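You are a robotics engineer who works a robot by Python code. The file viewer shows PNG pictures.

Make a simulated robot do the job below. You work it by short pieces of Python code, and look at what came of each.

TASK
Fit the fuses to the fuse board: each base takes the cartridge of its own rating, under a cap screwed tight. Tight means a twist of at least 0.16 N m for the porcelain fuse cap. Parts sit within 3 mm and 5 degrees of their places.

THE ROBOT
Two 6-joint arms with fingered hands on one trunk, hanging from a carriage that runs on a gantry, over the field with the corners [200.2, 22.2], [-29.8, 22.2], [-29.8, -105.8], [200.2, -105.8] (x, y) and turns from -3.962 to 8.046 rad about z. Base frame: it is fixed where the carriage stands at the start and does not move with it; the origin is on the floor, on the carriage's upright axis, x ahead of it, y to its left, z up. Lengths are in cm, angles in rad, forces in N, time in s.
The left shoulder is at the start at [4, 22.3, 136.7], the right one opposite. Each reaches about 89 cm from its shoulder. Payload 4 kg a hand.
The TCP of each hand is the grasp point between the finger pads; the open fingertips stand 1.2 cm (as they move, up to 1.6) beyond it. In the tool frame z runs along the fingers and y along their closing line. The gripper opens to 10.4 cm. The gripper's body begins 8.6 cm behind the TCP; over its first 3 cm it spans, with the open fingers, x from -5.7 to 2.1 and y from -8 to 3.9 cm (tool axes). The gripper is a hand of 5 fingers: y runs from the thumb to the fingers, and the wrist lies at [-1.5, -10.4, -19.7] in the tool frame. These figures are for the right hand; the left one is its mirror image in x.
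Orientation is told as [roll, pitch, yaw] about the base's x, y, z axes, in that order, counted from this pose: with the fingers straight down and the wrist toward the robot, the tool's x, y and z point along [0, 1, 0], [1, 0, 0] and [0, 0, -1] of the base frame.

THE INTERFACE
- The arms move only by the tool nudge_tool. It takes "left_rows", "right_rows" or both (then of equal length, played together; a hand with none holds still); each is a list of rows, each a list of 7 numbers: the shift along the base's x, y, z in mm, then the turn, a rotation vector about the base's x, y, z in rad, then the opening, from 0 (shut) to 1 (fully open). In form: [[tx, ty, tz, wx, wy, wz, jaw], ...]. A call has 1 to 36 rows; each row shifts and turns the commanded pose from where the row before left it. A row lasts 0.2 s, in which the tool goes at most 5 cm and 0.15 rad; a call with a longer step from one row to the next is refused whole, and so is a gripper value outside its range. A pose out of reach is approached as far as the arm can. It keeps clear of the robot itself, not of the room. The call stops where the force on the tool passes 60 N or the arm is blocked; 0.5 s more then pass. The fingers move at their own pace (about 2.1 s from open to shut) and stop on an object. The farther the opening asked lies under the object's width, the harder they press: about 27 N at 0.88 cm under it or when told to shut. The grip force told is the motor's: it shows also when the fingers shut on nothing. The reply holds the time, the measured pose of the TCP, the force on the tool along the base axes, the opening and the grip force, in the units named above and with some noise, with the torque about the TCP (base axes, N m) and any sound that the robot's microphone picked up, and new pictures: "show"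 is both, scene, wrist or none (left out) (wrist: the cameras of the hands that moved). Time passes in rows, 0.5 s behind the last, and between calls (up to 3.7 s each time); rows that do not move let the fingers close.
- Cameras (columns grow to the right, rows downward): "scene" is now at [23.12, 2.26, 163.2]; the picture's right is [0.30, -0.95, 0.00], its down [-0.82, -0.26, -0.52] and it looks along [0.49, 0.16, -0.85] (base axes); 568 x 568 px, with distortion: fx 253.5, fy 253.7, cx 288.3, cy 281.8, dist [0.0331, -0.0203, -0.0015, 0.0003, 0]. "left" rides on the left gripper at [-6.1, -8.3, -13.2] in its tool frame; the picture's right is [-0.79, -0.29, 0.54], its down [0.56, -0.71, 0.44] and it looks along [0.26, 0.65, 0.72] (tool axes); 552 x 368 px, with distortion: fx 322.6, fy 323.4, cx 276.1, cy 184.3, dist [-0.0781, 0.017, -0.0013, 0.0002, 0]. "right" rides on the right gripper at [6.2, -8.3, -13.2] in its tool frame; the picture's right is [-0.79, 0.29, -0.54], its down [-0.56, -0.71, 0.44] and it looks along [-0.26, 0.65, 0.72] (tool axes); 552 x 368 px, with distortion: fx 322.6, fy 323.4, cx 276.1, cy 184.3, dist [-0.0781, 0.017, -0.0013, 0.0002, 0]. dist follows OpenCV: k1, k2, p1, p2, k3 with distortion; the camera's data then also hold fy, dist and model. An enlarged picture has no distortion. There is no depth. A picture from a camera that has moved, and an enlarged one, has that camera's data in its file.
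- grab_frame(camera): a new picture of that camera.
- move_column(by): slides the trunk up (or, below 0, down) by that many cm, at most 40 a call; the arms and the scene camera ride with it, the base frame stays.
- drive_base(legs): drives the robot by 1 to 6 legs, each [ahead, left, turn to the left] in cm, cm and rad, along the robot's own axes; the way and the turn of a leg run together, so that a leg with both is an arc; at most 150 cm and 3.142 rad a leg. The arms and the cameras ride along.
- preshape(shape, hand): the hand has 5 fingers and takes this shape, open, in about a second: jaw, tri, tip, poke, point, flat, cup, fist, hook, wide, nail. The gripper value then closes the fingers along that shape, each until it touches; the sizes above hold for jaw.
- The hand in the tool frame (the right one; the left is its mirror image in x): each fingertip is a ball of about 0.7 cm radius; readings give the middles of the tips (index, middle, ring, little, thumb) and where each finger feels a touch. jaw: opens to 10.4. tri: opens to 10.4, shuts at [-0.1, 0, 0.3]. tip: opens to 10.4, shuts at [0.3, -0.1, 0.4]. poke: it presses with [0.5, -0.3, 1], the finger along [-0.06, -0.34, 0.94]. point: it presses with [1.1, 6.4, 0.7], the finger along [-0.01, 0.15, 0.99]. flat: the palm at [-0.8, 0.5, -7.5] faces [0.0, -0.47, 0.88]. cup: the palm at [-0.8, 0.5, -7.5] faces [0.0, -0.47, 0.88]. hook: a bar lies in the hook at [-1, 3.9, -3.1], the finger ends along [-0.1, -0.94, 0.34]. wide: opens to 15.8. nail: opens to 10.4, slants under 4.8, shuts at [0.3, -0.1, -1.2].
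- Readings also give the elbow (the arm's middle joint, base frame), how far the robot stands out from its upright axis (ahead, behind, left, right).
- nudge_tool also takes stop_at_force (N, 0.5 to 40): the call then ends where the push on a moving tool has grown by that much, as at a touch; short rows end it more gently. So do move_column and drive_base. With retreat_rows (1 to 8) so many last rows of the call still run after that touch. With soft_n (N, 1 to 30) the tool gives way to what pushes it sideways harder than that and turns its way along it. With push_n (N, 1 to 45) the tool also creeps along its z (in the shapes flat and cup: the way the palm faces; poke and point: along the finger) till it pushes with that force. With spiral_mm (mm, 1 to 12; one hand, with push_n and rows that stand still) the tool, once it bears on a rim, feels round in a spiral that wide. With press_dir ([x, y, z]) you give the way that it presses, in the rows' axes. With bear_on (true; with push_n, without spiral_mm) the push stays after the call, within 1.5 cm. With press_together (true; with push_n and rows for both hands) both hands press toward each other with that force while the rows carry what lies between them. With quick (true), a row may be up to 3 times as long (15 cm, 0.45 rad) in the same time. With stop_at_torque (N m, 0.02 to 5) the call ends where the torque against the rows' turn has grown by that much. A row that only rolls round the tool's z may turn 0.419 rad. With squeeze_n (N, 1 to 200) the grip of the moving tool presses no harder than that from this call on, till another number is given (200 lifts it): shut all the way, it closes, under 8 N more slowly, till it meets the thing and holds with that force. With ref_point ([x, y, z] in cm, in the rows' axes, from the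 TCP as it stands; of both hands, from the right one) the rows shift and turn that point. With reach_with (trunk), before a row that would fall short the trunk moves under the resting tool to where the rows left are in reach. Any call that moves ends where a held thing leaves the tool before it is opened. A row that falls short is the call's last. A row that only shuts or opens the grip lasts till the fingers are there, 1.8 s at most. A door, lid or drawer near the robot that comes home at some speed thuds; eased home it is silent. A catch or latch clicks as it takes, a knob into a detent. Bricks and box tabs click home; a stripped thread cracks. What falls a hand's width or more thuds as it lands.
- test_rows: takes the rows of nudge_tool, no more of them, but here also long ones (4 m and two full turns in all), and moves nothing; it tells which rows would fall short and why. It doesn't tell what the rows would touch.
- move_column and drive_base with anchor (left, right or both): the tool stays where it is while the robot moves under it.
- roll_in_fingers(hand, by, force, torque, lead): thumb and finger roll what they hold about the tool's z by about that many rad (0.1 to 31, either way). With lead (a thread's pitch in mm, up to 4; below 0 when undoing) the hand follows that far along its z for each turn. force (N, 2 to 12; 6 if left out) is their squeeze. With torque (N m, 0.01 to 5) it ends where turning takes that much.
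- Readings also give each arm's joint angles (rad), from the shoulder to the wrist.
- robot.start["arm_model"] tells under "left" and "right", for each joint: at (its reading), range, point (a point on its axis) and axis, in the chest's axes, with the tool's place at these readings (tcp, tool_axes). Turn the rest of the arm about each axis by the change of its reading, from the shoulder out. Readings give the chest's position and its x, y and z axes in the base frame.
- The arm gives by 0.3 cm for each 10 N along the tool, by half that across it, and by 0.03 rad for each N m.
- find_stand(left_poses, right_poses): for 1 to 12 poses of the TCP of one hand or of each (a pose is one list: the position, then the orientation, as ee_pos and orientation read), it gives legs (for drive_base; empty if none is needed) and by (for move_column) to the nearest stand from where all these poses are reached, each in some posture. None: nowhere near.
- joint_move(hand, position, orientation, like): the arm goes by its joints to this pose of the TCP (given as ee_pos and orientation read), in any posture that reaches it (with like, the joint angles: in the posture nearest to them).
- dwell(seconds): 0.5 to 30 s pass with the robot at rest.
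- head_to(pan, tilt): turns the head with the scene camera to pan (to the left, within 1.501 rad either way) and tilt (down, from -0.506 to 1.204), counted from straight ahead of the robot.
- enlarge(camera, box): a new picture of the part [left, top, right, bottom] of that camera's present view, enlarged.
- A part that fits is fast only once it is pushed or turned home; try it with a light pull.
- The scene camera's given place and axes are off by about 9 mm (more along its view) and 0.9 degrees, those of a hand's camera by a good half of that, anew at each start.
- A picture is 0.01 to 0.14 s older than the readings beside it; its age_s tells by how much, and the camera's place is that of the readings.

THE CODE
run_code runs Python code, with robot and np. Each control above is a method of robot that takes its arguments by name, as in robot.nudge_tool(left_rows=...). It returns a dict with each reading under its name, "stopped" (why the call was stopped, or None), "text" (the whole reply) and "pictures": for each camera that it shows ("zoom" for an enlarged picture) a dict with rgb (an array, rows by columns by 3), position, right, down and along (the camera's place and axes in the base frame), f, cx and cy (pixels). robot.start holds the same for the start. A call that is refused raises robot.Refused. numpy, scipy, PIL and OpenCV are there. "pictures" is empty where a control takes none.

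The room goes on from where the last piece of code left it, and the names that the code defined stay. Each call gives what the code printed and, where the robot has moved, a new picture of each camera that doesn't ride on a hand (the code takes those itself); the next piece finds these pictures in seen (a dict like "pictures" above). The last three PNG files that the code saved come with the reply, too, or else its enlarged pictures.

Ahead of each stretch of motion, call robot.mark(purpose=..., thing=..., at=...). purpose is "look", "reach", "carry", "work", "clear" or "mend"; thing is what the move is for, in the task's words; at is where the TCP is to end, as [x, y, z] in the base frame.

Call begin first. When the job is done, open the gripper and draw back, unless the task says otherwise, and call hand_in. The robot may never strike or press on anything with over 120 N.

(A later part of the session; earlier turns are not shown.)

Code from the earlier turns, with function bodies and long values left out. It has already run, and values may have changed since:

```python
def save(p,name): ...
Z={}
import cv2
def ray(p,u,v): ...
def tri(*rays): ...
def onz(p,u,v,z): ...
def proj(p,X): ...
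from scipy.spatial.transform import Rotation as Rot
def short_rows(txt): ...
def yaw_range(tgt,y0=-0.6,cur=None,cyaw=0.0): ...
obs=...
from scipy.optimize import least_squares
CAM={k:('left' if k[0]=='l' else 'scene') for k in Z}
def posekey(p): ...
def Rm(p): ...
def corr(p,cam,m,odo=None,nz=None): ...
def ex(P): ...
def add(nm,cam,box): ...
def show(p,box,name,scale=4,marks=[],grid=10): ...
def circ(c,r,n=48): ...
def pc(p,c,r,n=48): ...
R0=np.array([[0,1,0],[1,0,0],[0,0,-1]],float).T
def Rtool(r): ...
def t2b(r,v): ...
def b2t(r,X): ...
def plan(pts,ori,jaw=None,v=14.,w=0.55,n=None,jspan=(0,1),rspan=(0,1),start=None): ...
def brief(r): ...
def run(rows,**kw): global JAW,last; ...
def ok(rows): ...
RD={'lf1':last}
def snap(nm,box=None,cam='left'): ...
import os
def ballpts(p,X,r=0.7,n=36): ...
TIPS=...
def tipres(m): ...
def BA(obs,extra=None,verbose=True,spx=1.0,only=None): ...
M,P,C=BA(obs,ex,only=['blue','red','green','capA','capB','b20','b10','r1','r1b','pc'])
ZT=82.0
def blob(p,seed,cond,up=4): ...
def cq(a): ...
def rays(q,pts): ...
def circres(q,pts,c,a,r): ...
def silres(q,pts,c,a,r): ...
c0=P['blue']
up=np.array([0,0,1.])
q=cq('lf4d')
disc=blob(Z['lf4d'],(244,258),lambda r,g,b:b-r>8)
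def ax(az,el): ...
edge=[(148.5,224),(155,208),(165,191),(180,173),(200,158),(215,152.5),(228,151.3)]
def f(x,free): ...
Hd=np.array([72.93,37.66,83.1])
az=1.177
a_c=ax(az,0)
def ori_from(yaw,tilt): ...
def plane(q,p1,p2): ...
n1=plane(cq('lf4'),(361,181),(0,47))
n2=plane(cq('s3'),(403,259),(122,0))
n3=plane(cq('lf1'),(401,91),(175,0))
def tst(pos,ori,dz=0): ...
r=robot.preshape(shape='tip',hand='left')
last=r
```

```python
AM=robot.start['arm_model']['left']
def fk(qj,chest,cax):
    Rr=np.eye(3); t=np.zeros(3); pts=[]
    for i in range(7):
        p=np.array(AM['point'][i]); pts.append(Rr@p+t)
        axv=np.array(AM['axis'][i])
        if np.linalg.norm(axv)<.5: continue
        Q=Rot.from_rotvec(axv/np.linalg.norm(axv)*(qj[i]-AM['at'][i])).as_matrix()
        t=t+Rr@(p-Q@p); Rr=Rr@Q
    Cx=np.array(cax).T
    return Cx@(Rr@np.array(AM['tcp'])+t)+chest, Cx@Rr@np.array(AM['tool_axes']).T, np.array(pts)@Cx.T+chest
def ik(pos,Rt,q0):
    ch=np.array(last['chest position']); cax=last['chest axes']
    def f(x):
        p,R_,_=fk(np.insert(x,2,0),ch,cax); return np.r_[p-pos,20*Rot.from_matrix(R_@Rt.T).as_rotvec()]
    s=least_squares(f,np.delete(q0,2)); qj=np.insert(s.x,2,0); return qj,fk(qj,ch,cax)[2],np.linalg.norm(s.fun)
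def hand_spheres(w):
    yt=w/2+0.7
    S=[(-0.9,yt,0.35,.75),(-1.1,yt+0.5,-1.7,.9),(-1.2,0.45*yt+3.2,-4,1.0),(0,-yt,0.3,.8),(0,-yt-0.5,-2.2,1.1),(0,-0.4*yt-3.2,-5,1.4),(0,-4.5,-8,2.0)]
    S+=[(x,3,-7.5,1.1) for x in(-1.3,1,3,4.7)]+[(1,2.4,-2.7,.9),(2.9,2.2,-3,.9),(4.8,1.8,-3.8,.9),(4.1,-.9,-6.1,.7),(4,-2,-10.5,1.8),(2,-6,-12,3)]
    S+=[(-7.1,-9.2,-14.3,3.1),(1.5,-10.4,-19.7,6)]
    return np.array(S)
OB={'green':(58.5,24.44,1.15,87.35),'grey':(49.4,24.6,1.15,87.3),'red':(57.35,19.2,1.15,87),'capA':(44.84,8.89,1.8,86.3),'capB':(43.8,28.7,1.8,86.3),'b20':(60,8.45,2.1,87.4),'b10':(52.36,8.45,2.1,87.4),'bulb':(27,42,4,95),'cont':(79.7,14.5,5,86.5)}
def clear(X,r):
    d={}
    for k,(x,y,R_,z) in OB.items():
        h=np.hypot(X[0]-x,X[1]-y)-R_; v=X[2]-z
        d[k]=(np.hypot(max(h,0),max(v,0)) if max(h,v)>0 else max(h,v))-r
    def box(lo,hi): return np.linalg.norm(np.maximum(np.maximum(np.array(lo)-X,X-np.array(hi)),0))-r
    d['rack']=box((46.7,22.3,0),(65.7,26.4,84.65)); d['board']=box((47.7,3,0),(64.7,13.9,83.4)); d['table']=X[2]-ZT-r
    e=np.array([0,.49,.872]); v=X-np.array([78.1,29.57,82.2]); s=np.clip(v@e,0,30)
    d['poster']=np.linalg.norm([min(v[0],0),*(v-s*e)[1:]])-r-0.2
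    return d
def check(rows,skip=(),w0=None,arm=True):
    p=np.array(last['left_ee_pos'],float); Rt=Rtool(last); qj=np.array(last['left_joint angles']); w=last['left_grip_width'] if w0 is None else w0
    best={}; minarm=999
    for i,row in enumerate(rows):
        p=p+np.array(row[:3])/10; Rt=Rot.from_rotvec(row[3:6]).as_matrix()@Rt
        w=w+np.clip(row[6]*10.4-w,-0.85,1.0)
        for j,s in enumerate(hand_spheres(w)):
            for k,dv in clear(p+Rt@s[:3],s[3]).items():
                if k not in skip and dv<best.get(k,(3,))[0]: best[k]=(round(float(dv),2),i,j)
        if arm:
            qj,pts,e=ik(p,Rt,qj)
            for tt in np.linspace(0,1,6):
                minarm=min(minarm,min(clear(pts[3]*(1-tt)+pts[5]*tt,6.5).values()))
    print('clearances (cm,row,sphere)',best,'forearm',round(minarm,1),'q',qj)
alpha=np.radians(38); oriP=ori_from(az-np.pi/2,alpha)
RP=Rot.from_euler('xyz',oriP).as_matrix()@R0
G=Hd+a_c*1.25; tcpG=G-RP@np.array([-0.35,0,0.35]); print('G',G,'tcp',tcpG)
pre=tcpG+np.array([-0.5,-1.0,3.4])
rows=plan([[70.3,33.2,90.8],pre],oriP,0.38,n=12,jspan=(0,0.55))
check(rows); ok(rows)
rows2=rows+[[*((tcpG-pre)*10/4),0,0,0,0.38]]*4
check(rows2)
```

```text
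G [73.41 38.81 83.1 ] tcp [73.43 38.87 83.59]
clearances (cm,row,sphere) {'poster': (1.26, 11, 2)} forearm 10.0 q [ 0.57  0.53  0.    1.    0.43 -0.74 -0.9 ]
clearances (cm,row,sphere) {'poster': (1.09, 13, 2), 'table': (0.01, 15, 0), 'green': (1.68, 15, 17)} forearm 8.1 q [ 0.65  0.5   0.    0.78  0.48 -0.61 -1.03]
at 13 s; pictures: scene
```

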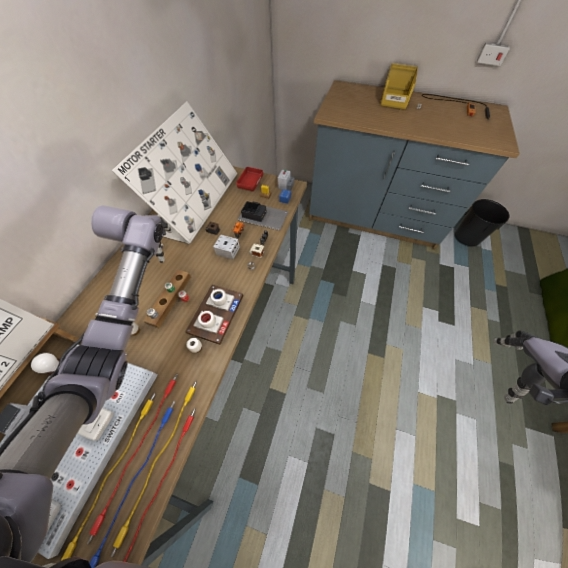

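```python
run(rows,stop_at_force=None) if False else run(rows)
snap('lf6'); snap('lf6z',[220,180,400,345])
```

```text
t 15.4 stop None pos [72.98, 37.83, 86.99] ori [0.661, -0.004, -0.397] F [0.0, -0.3, 0.3] T [0.03, 0.02, 0.01] w 3.81 g 0.0
    left_fingertips: [[-0.85, 2.69, 0.4], [0.93, -0.44, -4.66], [2.6, -0.66, -5.54], [4.23, -0.98, -6.18], [-0.03, -2.76, 0.26]]
    left joints allow a turn about the tool's z of: [0.698, -0.524]
at 15 s; pictures: scene, lf6.png, lf6z.png
```

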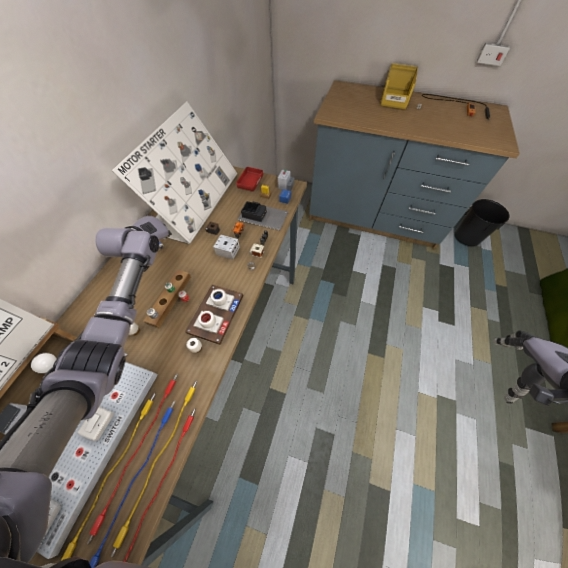

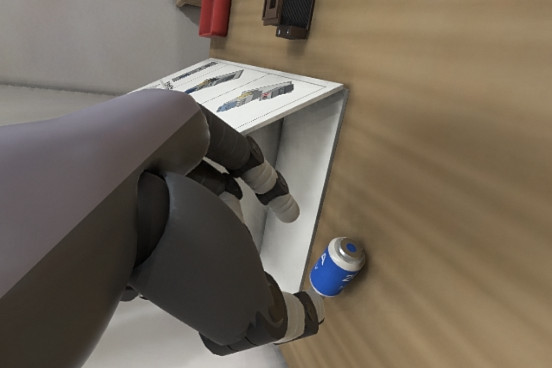

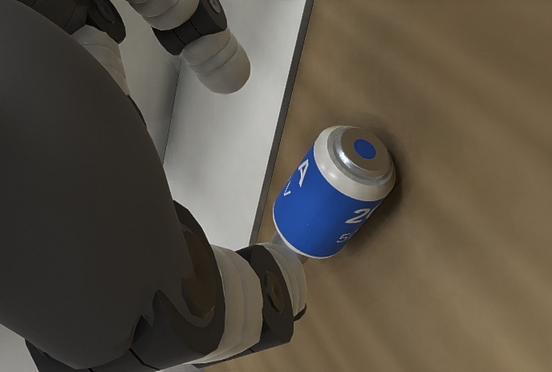

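```python
snap('lf6a',[295,228,385,302]); snap('lf6b',[300,60,390,120]); snap('lf6c',[255,180,330,230])
def ell(c): 
    (x,y),_,_=cv2.fitEllipse(c.astype(np.float32)); return x,y
def cart_overlay(q,c,a,prof=((0,.3),(.6,1.1),(3.4,1.1),(5,.6)),n=36):
    u=np.cross(a,[0.3,0.1,1]); 
    if np.linalg.norm(u)<.5: u=np.cross(a,[1,0,0])
    u/=np.linalg.norm(u); v=np.cross(a,u)
    return [proj(q,c+a*s+r*(np.cos(t)*u+np.sin(t)*v)) for s,r in prof for t in np.linspace(0,2*np.pi,n,endpoint=False)]
q=cq('lf6a'); u,v=proj(q,Hd); print(u,v)
show(Z['lf6a'],(60,0,460,372),'o1.png',2.5,cart_overlay(q,Hd,a_c))
for f in ['lf6a']: os.remove(f+'.png')
```

```text
353.0461109722733 110.48916921076315
at 15 s; pictures: lf6b.png, lf6c.png, o1.png
```

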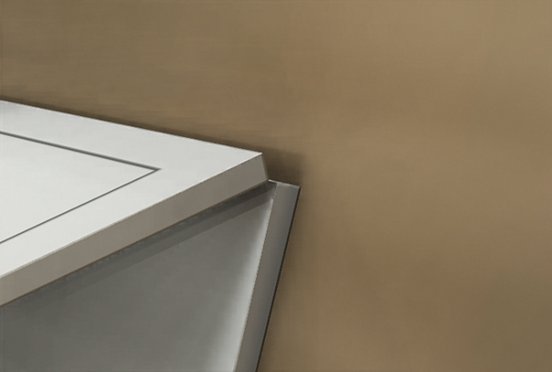

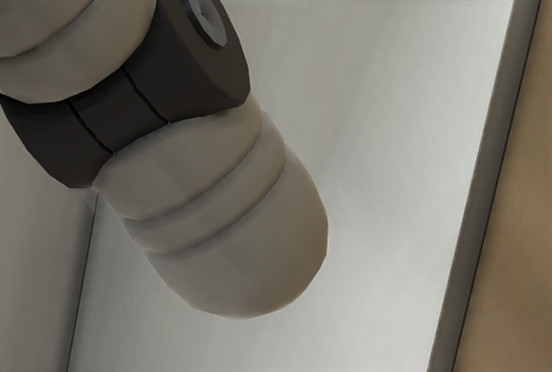

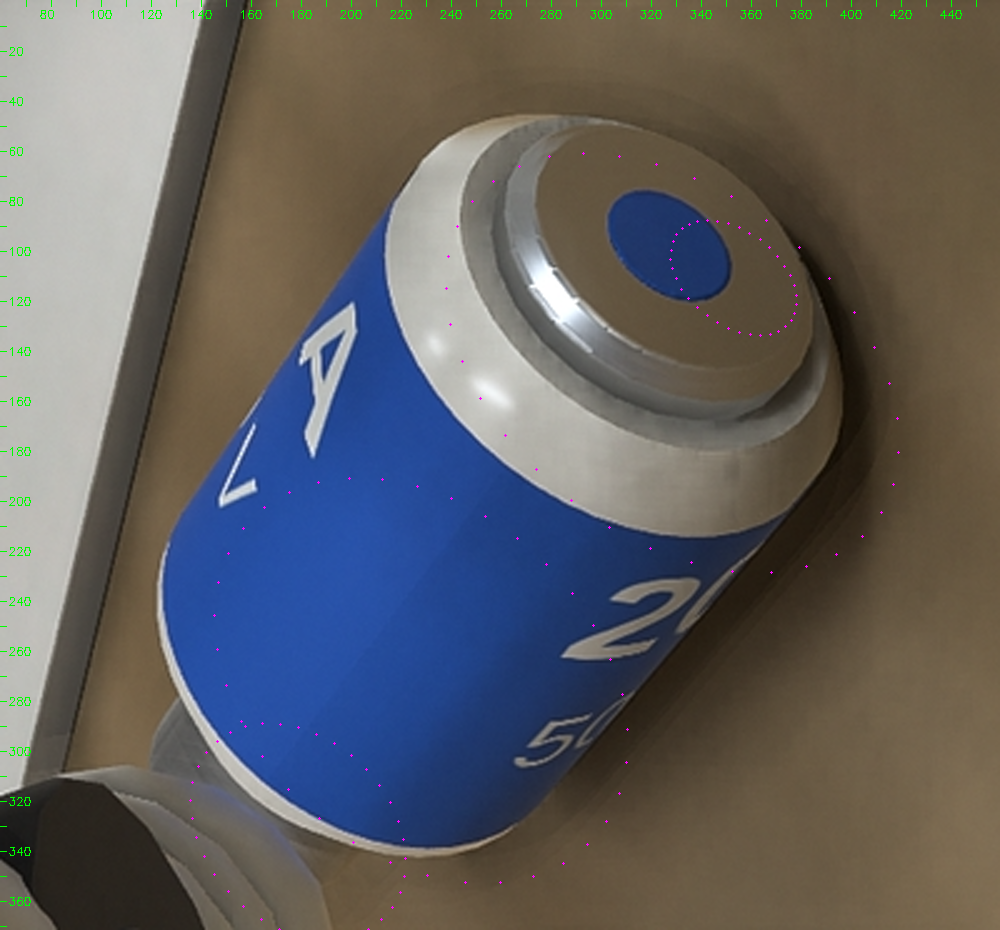

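```python
d6=blob(Z['lf6a'],(327,98),lambda r,g,b:b-r>8); d4=blob(Z['lf4d'],(244,258),lambda r,g,b:b-r>8)
print(ell(d6),ell(d4))
obs['head']=[('lf6a',*ell(d6)),('lf4d',*ell(d4))]
obs['pc']+=[('lf6b',261.5,152.5)]; obs['pf']+=[('lf6b',160,169)]
TIPS.append(('lf6c',0,[(327,240),(310,285),(280,309),(245,319),(205,312)]))
def ex(P):
    e=[(P['s1'][2]-P[k][2])/0.02 for k in('s2','s3','s4')]+[(P['r1'][2]-P[k][2])/0.03 for k in('r2','r3','r4')]+[(P['blue'][2]-P['red'][2])/0.02]
    e+=list((P['r1b'][:2]-P['r1'][:2])/0.03)+[(P['r1b'][2]-P['r4b'][2])/0.05,(P['head'][2]-1.1-P['r1b'][2])/0.05,(P['red'][2]-5-P['r1b'][2])/0.05]
    return e
M,P,C=BA(obs,ex,only=['blue','red','green','capA','capB','b20','b10','r1','r1b','pc','pf','head'])
```

```text
(326.9938049316406, 97.86544036865234) (244.2134246826172, 257.9437561035156)
chi2 98.9 dof 103
scene [ 0.86  0.6  -0.48] [3.2  6.52 0.54] left [-0.59  0.05 -0.05] [ 6.72 -2.65 -9.87] sd [0.06 0.06 0.14] odo [0.02 0.  ] -0.9433118787473695
tips [ 0.06  0.06 -0.01 -0.06 -0.    0.06  0.05  0.05  0.01  0.   -0.03 -0.08
  0.11  0.09  0.01 -0.05 -0.19 -0.13 -0.07  0.01  0.07]
blue [69.93 30.47 87.31] sd [0.09 0.06 0.09] res [0.8, 0.3, 1.3, 0.8]
red [57.14 18.92 87.31] sd [0.1  0.09 0.09] res [0.7, 0.8, 0.4, 0.2]
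green [58.31 24.16 87.68] sd [0.12 0.12 0.19] res [0.3, 0.3]
capA [44.63  8.63 86.53] sd [0.15 0.14 0.22] res [0.3, 0.3]
capB [43.62 28.43 86.46] sd [0.13 0.14 0.2 ] res [0.3, 0.3]
b20 [59.76  8.17 87.62] sd [0.14 0.13 0.22] res [0.9, 0.8]
b10 [52.14  8.19 87.83] sd [0.14 0.13 0.21] res [2.1, 1.9]
r1 [65.48 25.99 84.96] sd [0.09 0.07 0.09] res [0.9, 1.0, 0.9, 0.4, 0.5, 1.8]
pc [78.   29.26 82.74] sd [0.09 0.06 0.09] res [1.4, 1.0, 0.2, 1.1, 1.5, 0.9]
r1b [65.5  25.98 82.3 ] sd [0.09 0.08 0.09] res [0.8, 0.3]
pf [78.96 29.62 83.3 ] sd [0.09 0.06 0.09] res [0.5, 1.5, 0.7]
head [72.78 37.47 83.37] sd [0.09 0.07 0.09] res [0.3, 0.2]
at 15 s; pictures: none, as the robot has not moved
```

```python
ZT=82.3
for k in ('lf1z','lf4c','lf5','lf6','lf6a'): print(k,b2t(RD[k],Z[k]['position']))
q6=cq('lf6a'); q4=cq('lf4d')
e1=[(214,95),(217,125),(232,155),(260,186),(300,208),(340,214),(365,210)]
e2=[(125,235),(132,270),(150,297),(180,323),(220,338),(250,337)]
sl=[(205,99),(180,137),(150,180),(132,206),(365,220),(330,258),(300,292),(275,321)]
def f(x):
    c=x[:3]; a=ax(x[3],x[4])
    return np.r_[circres(q6,d6[::20],c,a,x[5])/0.02,circres(q4,d4[::20],c,a,x[5])/0.02,circres(q6,e1,c+a*x[6],a,x[8])/0.01,circres(q6,e2,c+a*x[7],a,x[8])/0.01,silres(q6,sl,c,a,x[8])/0.01,circres(q4,edge,c+a*x[6],a,x[8])/0.02]
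s=least_squares(f,[*P['head'],1.18,0,.3,.6,3.3,1.1]); print(s.x.round(3).tolist(),2*s.cost,len(s.fun))
Hd=s.x[:3]; az=s.x[3]; a_c=ax(az,0)
for k in OB: 
    pass
OB.update({'green':(58.31,24.16,1.15,87.7),'grey':(49.2,24.3,1.15,87.6),'red':(57.14,18.92,1.15,87.3),'capA':(44.63,8.63,1.8,86.6),'capB':(43.62,28.43,1.8,86.6),'b20':(59.76,8.17,2.1,87.7),'b10':(52.14,8.19,2.1,87.7)})
oriP=ori_from(az-np.pi/2,alpha); RP=Rot.from_euler('xyz',oriP).as_matrix()@R0
G=Hd+a_c*1.25+[0,0,0.08]; tcpG=G-RP@np.array([-0.38,-0.02,0.35]); print(G,tcpG,oriP)
rows=plan([tcpG+[0,-0.1,1.4],tcpG],oriP,0.35,n=7)
check(rows); ok(rows)
```

```text
lf1z [ -6.34  -8.25 -13.28]
lf4c [ -6.31  -8.27 -13.33]
lf5 [ -6.31  -8.27 -13.24]
lf6 [ -6.16  -7.98 -13.37]
lf6a [ -6.16  -7.98 -13.37]
[72.788, 37.443, 83.375, 1.153, -0.031, 0.292, 0.608, 3.547, 1.113] 137.05343825343363 80
[73.29 38.59 83.45] [73.35 38.65 83.96] [ 0.66 -0.   -0.42]
clearances (cm,row,sphere) {'table': (0.08, 6, 0), 'poster': (0.99, 2, 2), 'green': (1.98, 6, 17)} forearm 8.3 q [ 0.63  0.51  0.    0.82  0.51 -0.63 -1.05]
at 15 s; pictures: scene
```

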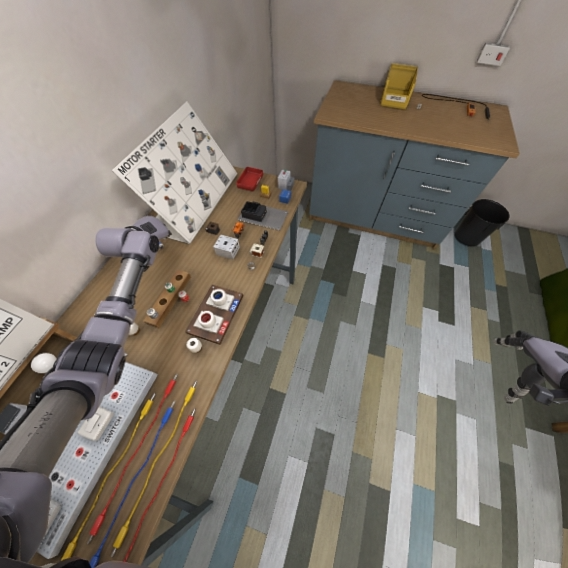

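```python
for k in ('lf1z','lf4c','lf5','lf6'): print(k,Rot.from_matrix(Rtool(RD[k]).T@Rm(Z[k])).as_rotvec().round(4).tolist())
RMNT=Rot.from_matrix([Rtool(RD[k]).T@Rm(Z[k]) for k in ('lf1z','lf4c','lf5','lf6')]).mean().as_matrix()
PMNT=np.array([-6.13,-8.27,-13.2])
def hp(a):
    Rt=Rm(Z[a])@RMNT.T; return np.array(Z[a]['position'])-Rt@PMNT, Rt
def tipres(m):
    out=[]
    for a,i,pts in TIPS:
        q=corr(Z[a],'left',m); p,Rt=hp(a); X=p+Rt@np.array(RD[a]['left_fingertips'][i])
        d=rays(q,pts); out+=list(np.linalg.norm(np.cross(X-q['position'],d),axis=1)-0.7)
    return np.array(out)
M,P,C=BA(obs,ex,only=['red','green','capA','capB','b20','b10','r1b','pc','head'])
for k in ('lf1z','lf4c','lf5','lf6'): print(k,hp(k)[0]-RD[k]['left_ee_pos'])
```

```text
lf1z [-0.614, -0.8309, -2.4586]
lf4c [-0.6121, -0.8303, -2.4574]
lf5 [-0.6121, -0.8303, -2.4575]
lf6 [-0.612, -0.826, -2.4573]
chi2 87.8 dof 103
scene [ 0.87  0.37 -0.18] [2.14 6.94 0.63] left [-0.56 -0.13  0.21] [ 5.57 -2.15 -9.71] sd [0.06 0.06 0.14] odo [0.04 0.01] -1.0200326640532051
tips [ 0.    0.   -0.04 -0.06 -0.04  0.01  0.01  0.02 -0.05 -0.03 -0.02 -0.05
  0.09  0.07  0.   -0.05 -0.02  0.04  0.06  0.08  0.07]
red [57.4  18.93 87.22] sd [0.1  0.09 0.09] res [0.7, 0.8, 0.5, 0.2]
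green [58.56 24.16 87.58] sd [0.12 0.12 0.19] res [0.3, 0.3]
capA [44.9   8.66 86.45] sd [0.15 0.14 0.22] res [0.3, 0.2]
capB [43.9  28.44 86.37] sd [0.13 0.14 0.2 ] res [0.3, 0.3]
b20 [60.02  8.19 87.53] sd [0.14 0.13 0.22] res [0.9, 0.8]
b10 [52.41  8.22 87.74] sd [0.14 0.13 0.21] res [2.1, 1.9]
pc [78.21 29.24 82.64] sd [0.09 0.06 0.09] res [1.3, 1.1, 0.5, 1.2, 1.4, 0.9]
r1b [65.74 25.97 82.21] sd [0.09 0.08 0.09] res [0.9, 0.3]
head [72.99 37.41 83.28] sd [0.09 0.07 0.09] res [0.3, 0.2]
lf1z [ 0.03 -0.19  0.09]
lf4c [ 0.09 -0.17  0.13]
lf5 [ 0.09 -0.17  0.04]
lf6 [ 0.19 -0.21  0.11]
at 15 s; pictures: none, as the robot has not moved
```

```python
ZT=82.2
q6=cq('lf6a'); q4=cq('lf4d')
s=least_squares(f,[*P['head'],1.18,0,.3,.6,3.3,1.1]); print(s.x.round(3).tolist(),2*s.cost,len(s.fun))
Hd=s.x[:3].copy(); az=s.x[3]; a_c=ax(az,0)
OB.update({'green':(58.56,24.16,1.15,87.6),'grey':(49.45,24.3,1.15,87.5),'red':(57.4,18.93,1.15,87.25),'capA':(44.9,8.66,1.8,86.5),'capB':(43.9,28.44,1.8,86.5),'b20':(60.02,8.19,2.1,87.65),'b10':(52.41,8.22,2.1,87.65)})
oriP=ori_from(az-np.pi/2,alpha); RP=Rot.from_euler('xyz',oriP).as_matrix()@R0
G=Hd+a_c*1.25+[0,0,0.08]; tcpG=G-RP@np.array([-0.38,-0.02,0.35])
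dl=hp('lf6')[0]-RD['lf6']['left_ee_pos']; tg=tcpG-dl; print(G,tcpG,tg)
rows=plan([tg+[0,-0.1,1.4],tg],oriP,0.38,n=7)
robot.mark(purpose='mend',thing='fallen 20 A cartridge',at=[float(v) for v in tg])
if ok(rows):
    run(rows,stop_at_force=4)
    snap('lf7z',[225,180,375,335])
    p,Rt=hp('lf7z'); print('hand',p,'tips',[p+Rt@np.array(last['left_fingertips'][i]) for i in(0,4)])
    q=cq('lf7z')
    show(Z['lf7z'],(0,0,552,372),'lf7z.png',2,cart_overlay(q,Hd,a_c)+sum([ballpts(q,p+Rt@np.array(last['left_fingertips'][i])) for i in (0,4)],[]),grid=20)
```

```text
[73.073, 37.436, 83.24, 1.151, -0.038, 0.291, 0.57, 3.514, 1.11] 144.72357774964325 80
[73.58 38.58 83.32] [73.63 38.65 83.83] [73.44 38.86 83.72]
t 17.4 stop None pos [73.46, 38.93, 83.81] ori [0.667, 0.002, -0.412] F [-0.1, 0.4, 0.7] T [0.0, -0.05, -0.02] w 3.81 g 0.1
    left_fingertips: [[-0.85, 2.69, 0.4], [0.93, -0.44, -4.66], [2.6, -0.66, -5.54], [4.23, -0.98, -6.18], [-0.03, -2.76, 0.26]]
    left joints allow a turn about the tool's z of: [0.349, -0.349]
hand [73.52 38.81 83.89] tips [array([75.81, 37.35, 83.04]), array([71.05, 40.05, 83.68])]
at 17 s; pictures: scene, lf7z.png
```

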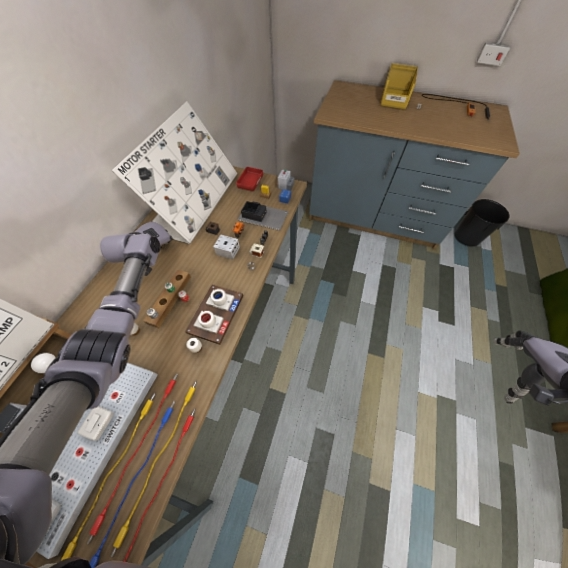

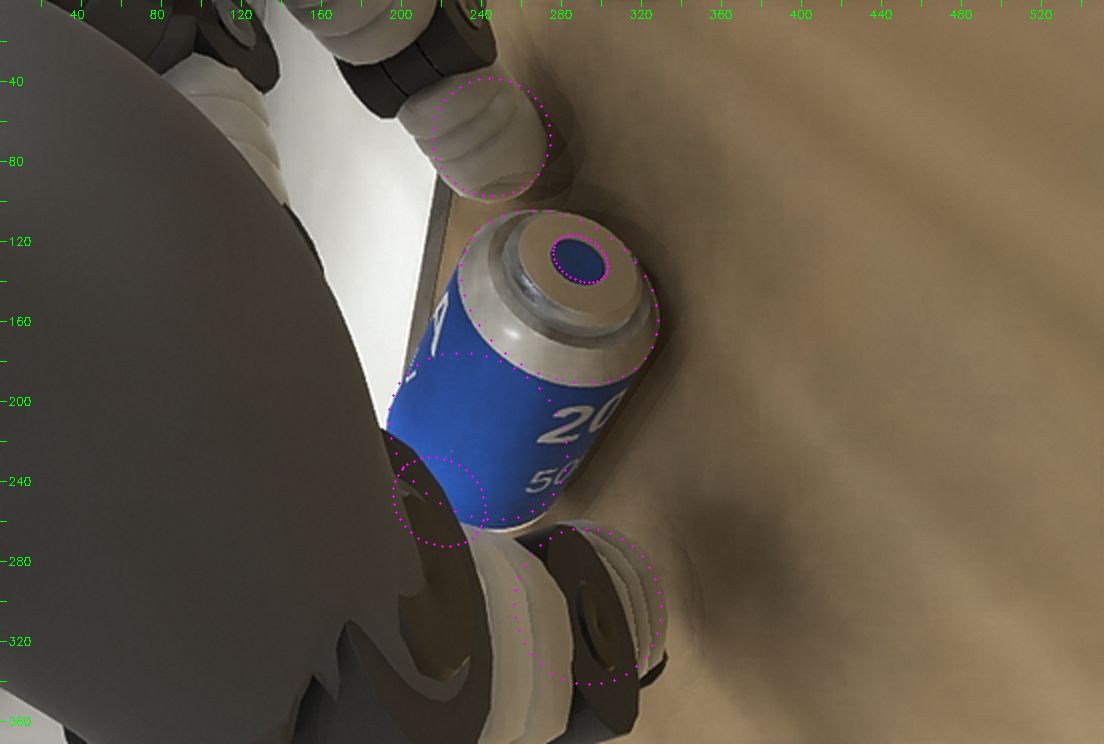

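```python
run([[0,0,0,0,0,0,0.0],[0,0,0,0,0,0,0.0]],squeeze_n=15)
snap('lf8z',[225,180,375,335])
p,Rt=hp('lf8z'); print('hand',p,'tips',[p+Rt@np.array(last['left_fingertips'][i]) for i in(0,4)])
q=cq('lf8z')
show(Z['lf8z'],(0,0,552,372),'lf8z.png',2,cart_overlay(q,Hd,a_c)+sum([ballpts(q,p+Rt@np.array(last['left_fingertips'][i])) for i in (0,4)],[]),grid=20)
```

```text
t 19.4 stop None pos [73.47, 38.93, 83.81] ori [0.667, 0.002, -0.412] F [-0.1, -0.1, 0.6] T [-0.02, 0.0, -0.03] w 1.57 g 14.8
    left_mean force: [-0.03, -0.08, 0.11]
    left_fingertips: [[-0.69, 1.37, 0.44], [0.93, -0.45, -5.44], [2.64, -0.71, -6.21], [4.17, -1.02, -6.8], [0.19, -1.53, 0.18]]
    left_touch: [[-0.6, 1.08, 0.43], -, -, -, [-0.02, -1.08, 0.38]]
    left joints allow a turn about the tool's z of: [0.349, -0.349]
hand [73.54 38.8  83.9 ] tips [array([74.68, 38.01, 83.12]), array([72.24, 39.66, 83.88])]
at 19 s; pictures: scene, lf8z.png
```

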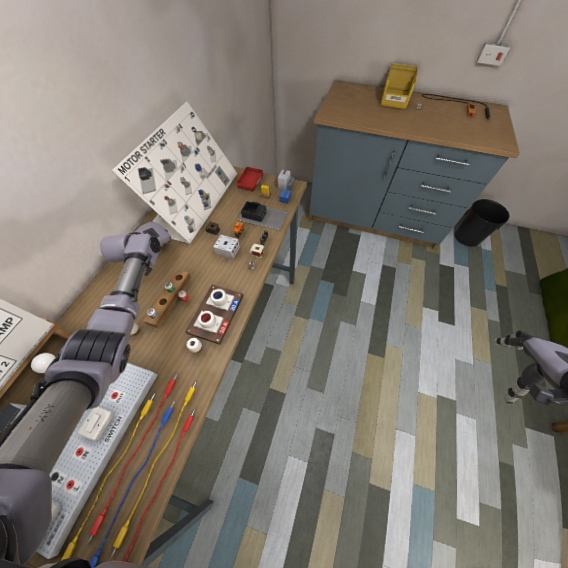

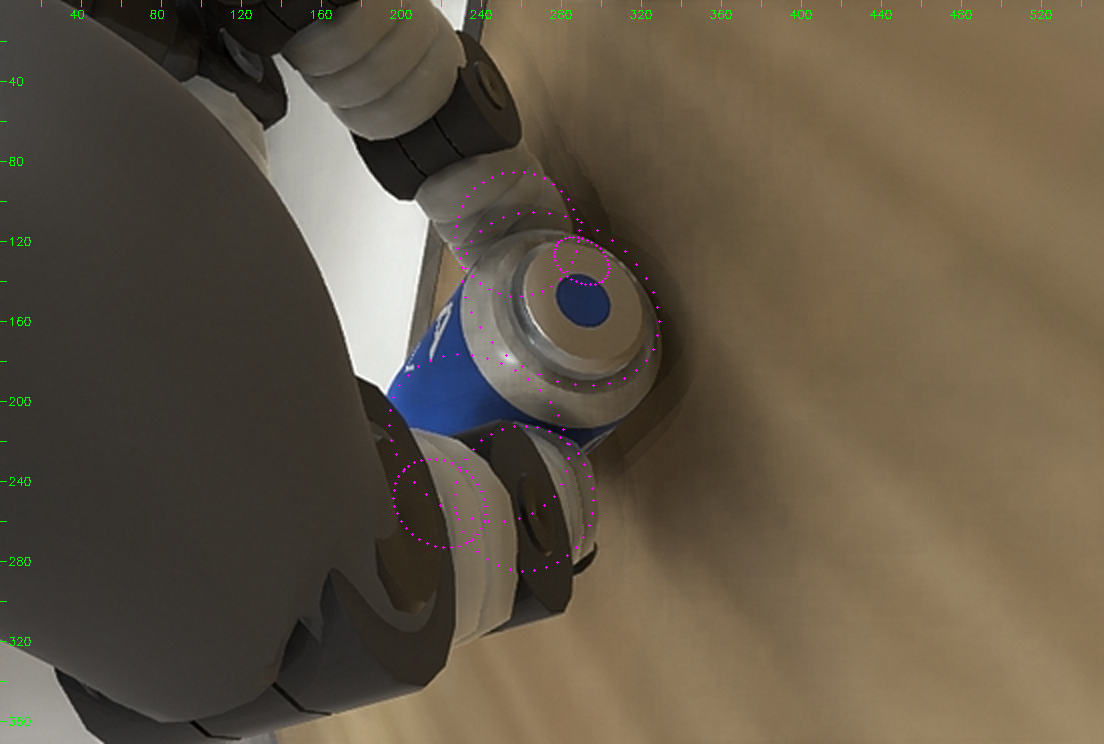

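```python
snap('lf8a',[255,215,345,290]); os.remove('lf8a.png')
def edgepts(p,poly,cond_in,n=25,L=8):
    # refine points along a polyline to the strongest colour edge across it
    im=cv2.GaussianBlur(p['rgb'].astype(np.float32),(0,0),0.8); g=cond_in(im[...,0],im[...,1],im[...,2]).astype(np.float32)
    from scipy.ndimage import map_coordinates
    out=[]
    for (u,v),(nu,nv) in poly:
        t=np.arange(-L,L+.01,.25); pr=map_coordinates(g,[v+t*nv,u+t*nu],order=1,mode='nearest'); d=np.abs(np.gradient(pr)); i=np.argmax(d)
        out.append((u+t[i]*nu,v+t[i]*nv))
    return np.array(out)
show(Z['lf8a'],(60,0,460,372),'o1.png',2.5)
```

```text
at 19 s; pictures: o1.png
```

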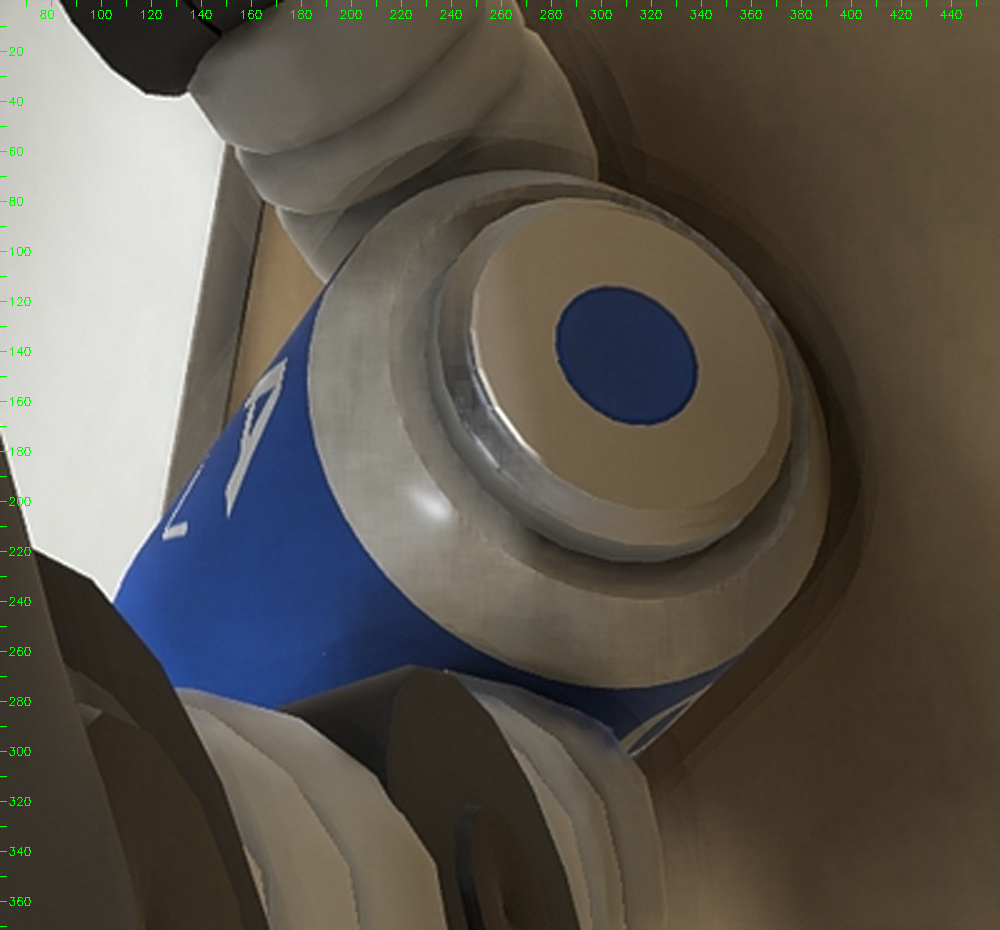

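```python
RD_,RB_,SE_=0.292,1.112,0.595
def fit_inhand(nm,disc,e1,sl,c0,a0):
    q=cq(nm); p,Rt=hp(nm)
    def f(x):
        c=x[:3]; a=Rot.from_rotvec(x[3:6]).apply(a0)
        return np.r_[circres(q,disc[::20],c,a,RD_)/0.01,circres(q,e1,c+a*SE_,a,RB_)/0.01,silres(q,sl,c,a,RB_)/0.01,x[3:6]@a0]
    s=least_squares(f,[*c0,0,0,0]); c=s.x[:3]; a=Rot.from_rotvec(s.x[3:6]).apply(a0)
    print('head',c,'axis',a.round(3).tolist(),'chi',round(2*s.cost,1),len(s.fun),'| tool head',Rt.T@(c-p),'axis',(Rt.T@a).round(3).tolist())
    return Rt.T@(c-p),Rt.T@a
d8=blob(Z['lf8a'],(310,141),lambda r,g,b:b-r>8)
e8=[(183,150),(186,178),(197,205),(215,230),(240,252),(270,267),(300,274),(330,272)]
s8=[(185,120),(160,158),(135,195),(112,230),(350,267),(330,287)]
cT,aT=fit_inhand('lf8a',d8,e8,s8,Hd,a_c)
for t in ([-0.6,1.08,0.43],[-0.02,-1.08,0.38]):
    v=np.array(t)-cT; print('touch axial',v@aT,'radial',np.linalg.norm(np.cross(v,aT)))
```

```text
head [72.8  37.74 83.3 ] axis [0.54, 0.841, -0.031] chi 5.0 47 | tool head [-1.37 -0.25 -0.32] axis [0.756, 0.158, 0.635]
touch axial 1.2645336951553547 radial 1.1508547851519428
touch axial 1.3308119103335474 radial 1.1008105724772337
at 19 s; pictures: none, as the robot has not moved
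```

```python
def upright(aT,Rt,dyaw=0):
    a=Rt@aT; n=np.cross(a,[0,0,-1.]); ang=np.arctan2(np.linalg.norm(n),-a[2])
    return Rot.from_euler('z',dyaw).as_matrix()@Rot.from_rotvec(n/np.linalg.norm(n)*ang).as_matrix()@Rt
def R2ori(Rt): return Rot.from_matrix(Rt@R0.T).as_euler('xyz')
B20=np.array([60.02,8.19,87.65]); B10=np.array([52.41,8.22,87.65])
Rn=upright(aT,Rtool(last),0.25); oriI=R2ori(Rn); print(oriI)
headH=B20+[0,0,5+1.6]; tcpH=headH-Rn@cT; print(tcpH)
p0=np.array(last['left_ee_pos'])
rows=plan([p0+[-0.3,-0.3,2.5],[70.5,34,93],[63,15,96],tcpH],oriI,0.0,n=22,rspan=(0.17,0.95))
check(rows,w0=2.2); print(ok(rows),np.abs(np.array(rows)).max(0))
check(rows+[[0,0,-40/4,0,0,0,0.2]]*4,w0=2.2)
pp=p0.copy();RR=Rtool(last)
for row in rows:
    pp=pp+np.array(row[:3])/10; RR=Rot.from_rotvec(row[3:6]).as_matrix()@RR; tip=pp+RR@(cT+5*aT); print(tip,end=' ')
```

```text
[-0.87  0.16 -0.32]
[60.27  8.78 92.98]
clearances (cm,row,sphere) {'table': (0.75, 0, 0), 'poster': (1.14, 1, 10), 'green': (2.47, 0, 17)} forearm 8.8 q [ 0.38  0.64  0.    1.49  1.48 -1.52  0.12]
True [ 8.86 23.89 16.57  0.11  0.05  0.02  0.  ]
clearances (cm,row,sphere) {'table': (0.75, 0, 0), 'poster': (1.14, 1, 10), 'green': (2.47, 0, 17), 'b20': (0.61, 25, 3)} forearm 8.0 q [ 0.38  0.59  0.    1.39  1.44 -1.5   0.02]
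[75.37 42.04 83.78] [75.25 41.91 84.78] [75.05 41.68 85.97] [74.68 41.16 87.39] [74.11 40.26 88.86] [73.38 39.01 90.26] [72.55 37.52 91.23] [71.7  35.88 91.58] [70.78 33.92 91.81] [69.8  31.64 92.  ] [68.76 29.12 92.15] [67.7  26.46 92.25] [66.63 23.75 92.31] [65.58 21.1  92.33] [64.57 18.59 92.32] [63.62 16.31 92.28] [62.75 14.3  92.12] [61.96 12.52 91.58] [61.28 10.99 90.87] [60.71  9.72 90.19] [60.28  8.76 89.64] [60.02  8.19 89.25]
at 19 s; pictures: scene
```

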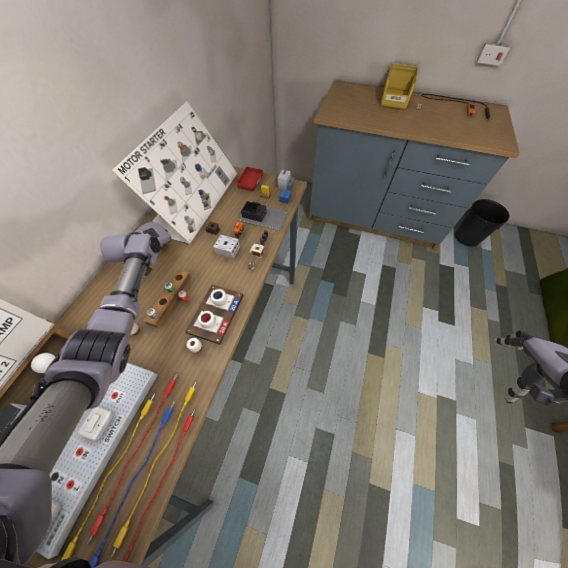

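```python
robot.mark(purpose='carry',thing='20 A cartridge',at=[60.3,8.8,88.8])
run(rows)
snap('lf9')
S=robot.grab_frame(camera='scene')['pictures']['scene']; u,v=proj(corr(S,'scene',M['scene']),B20+[0,0,2.5]); print(u,v)
snap('s9',[u-32,v-32,u+32,v+32],'scene')
```

```text
t 24.2 stop None pos [60.33, 8.74, 93.0] ori [-0.876, 0.153, -0.313] F [-0.3, -0.7, -0.9] T [-0.01, -0.01, 0.03] w 1.59 g 14.4
    left_fingertips: [[-0.69, 1.37, 0.44], [0.93, -0.29, -5.73], [2.68, -0.37, -6.66], [4.29, -0.77, -7.15], [-0.01, -1.63, 0.28]]
    left_touch: [[-0.57, 0.96, 0.39], -, -, -, [-0.18, -1.09, 0.4]]
    left joints allow a turn about the tool's z of: [1.047, -1.047]
215.870866694891 290.85896103666164
at 24 s; pictures: scene, lf9.png, s9.png
```

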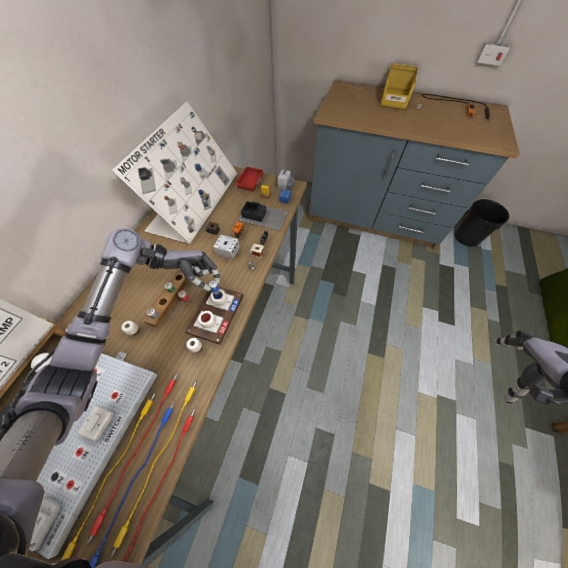

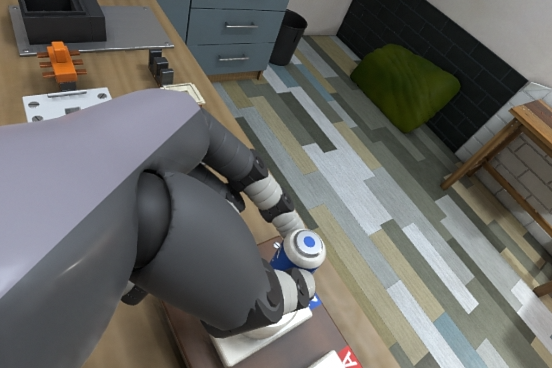

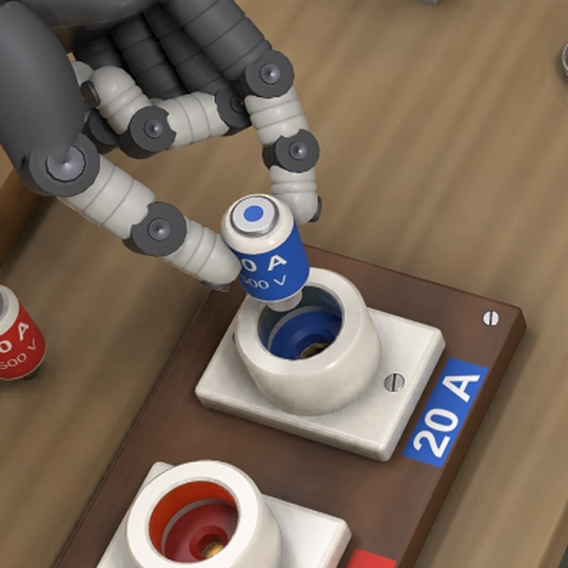

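```python
snap('lf9a',[255,215,345,290]); snap('lf9b',[200,280,370,368]); snap('s9a',[u-20,v-18,u+20,v+22],'scene')
for f_ in('lf9a','lf9b','s9a'): os.remove(f_+'.png')
show(Z['lf9a'],(60,0,460,372),'o1.png',2.5)
show(Z['lf9b'],(0,0,552,372),'o2.png',2,grid=20)
show(Z['s9a'],(130,80,480,480),'o3.png',2.5)
```

```text
at 24 s; pictures: o1.png, o2.png, o3.png
```

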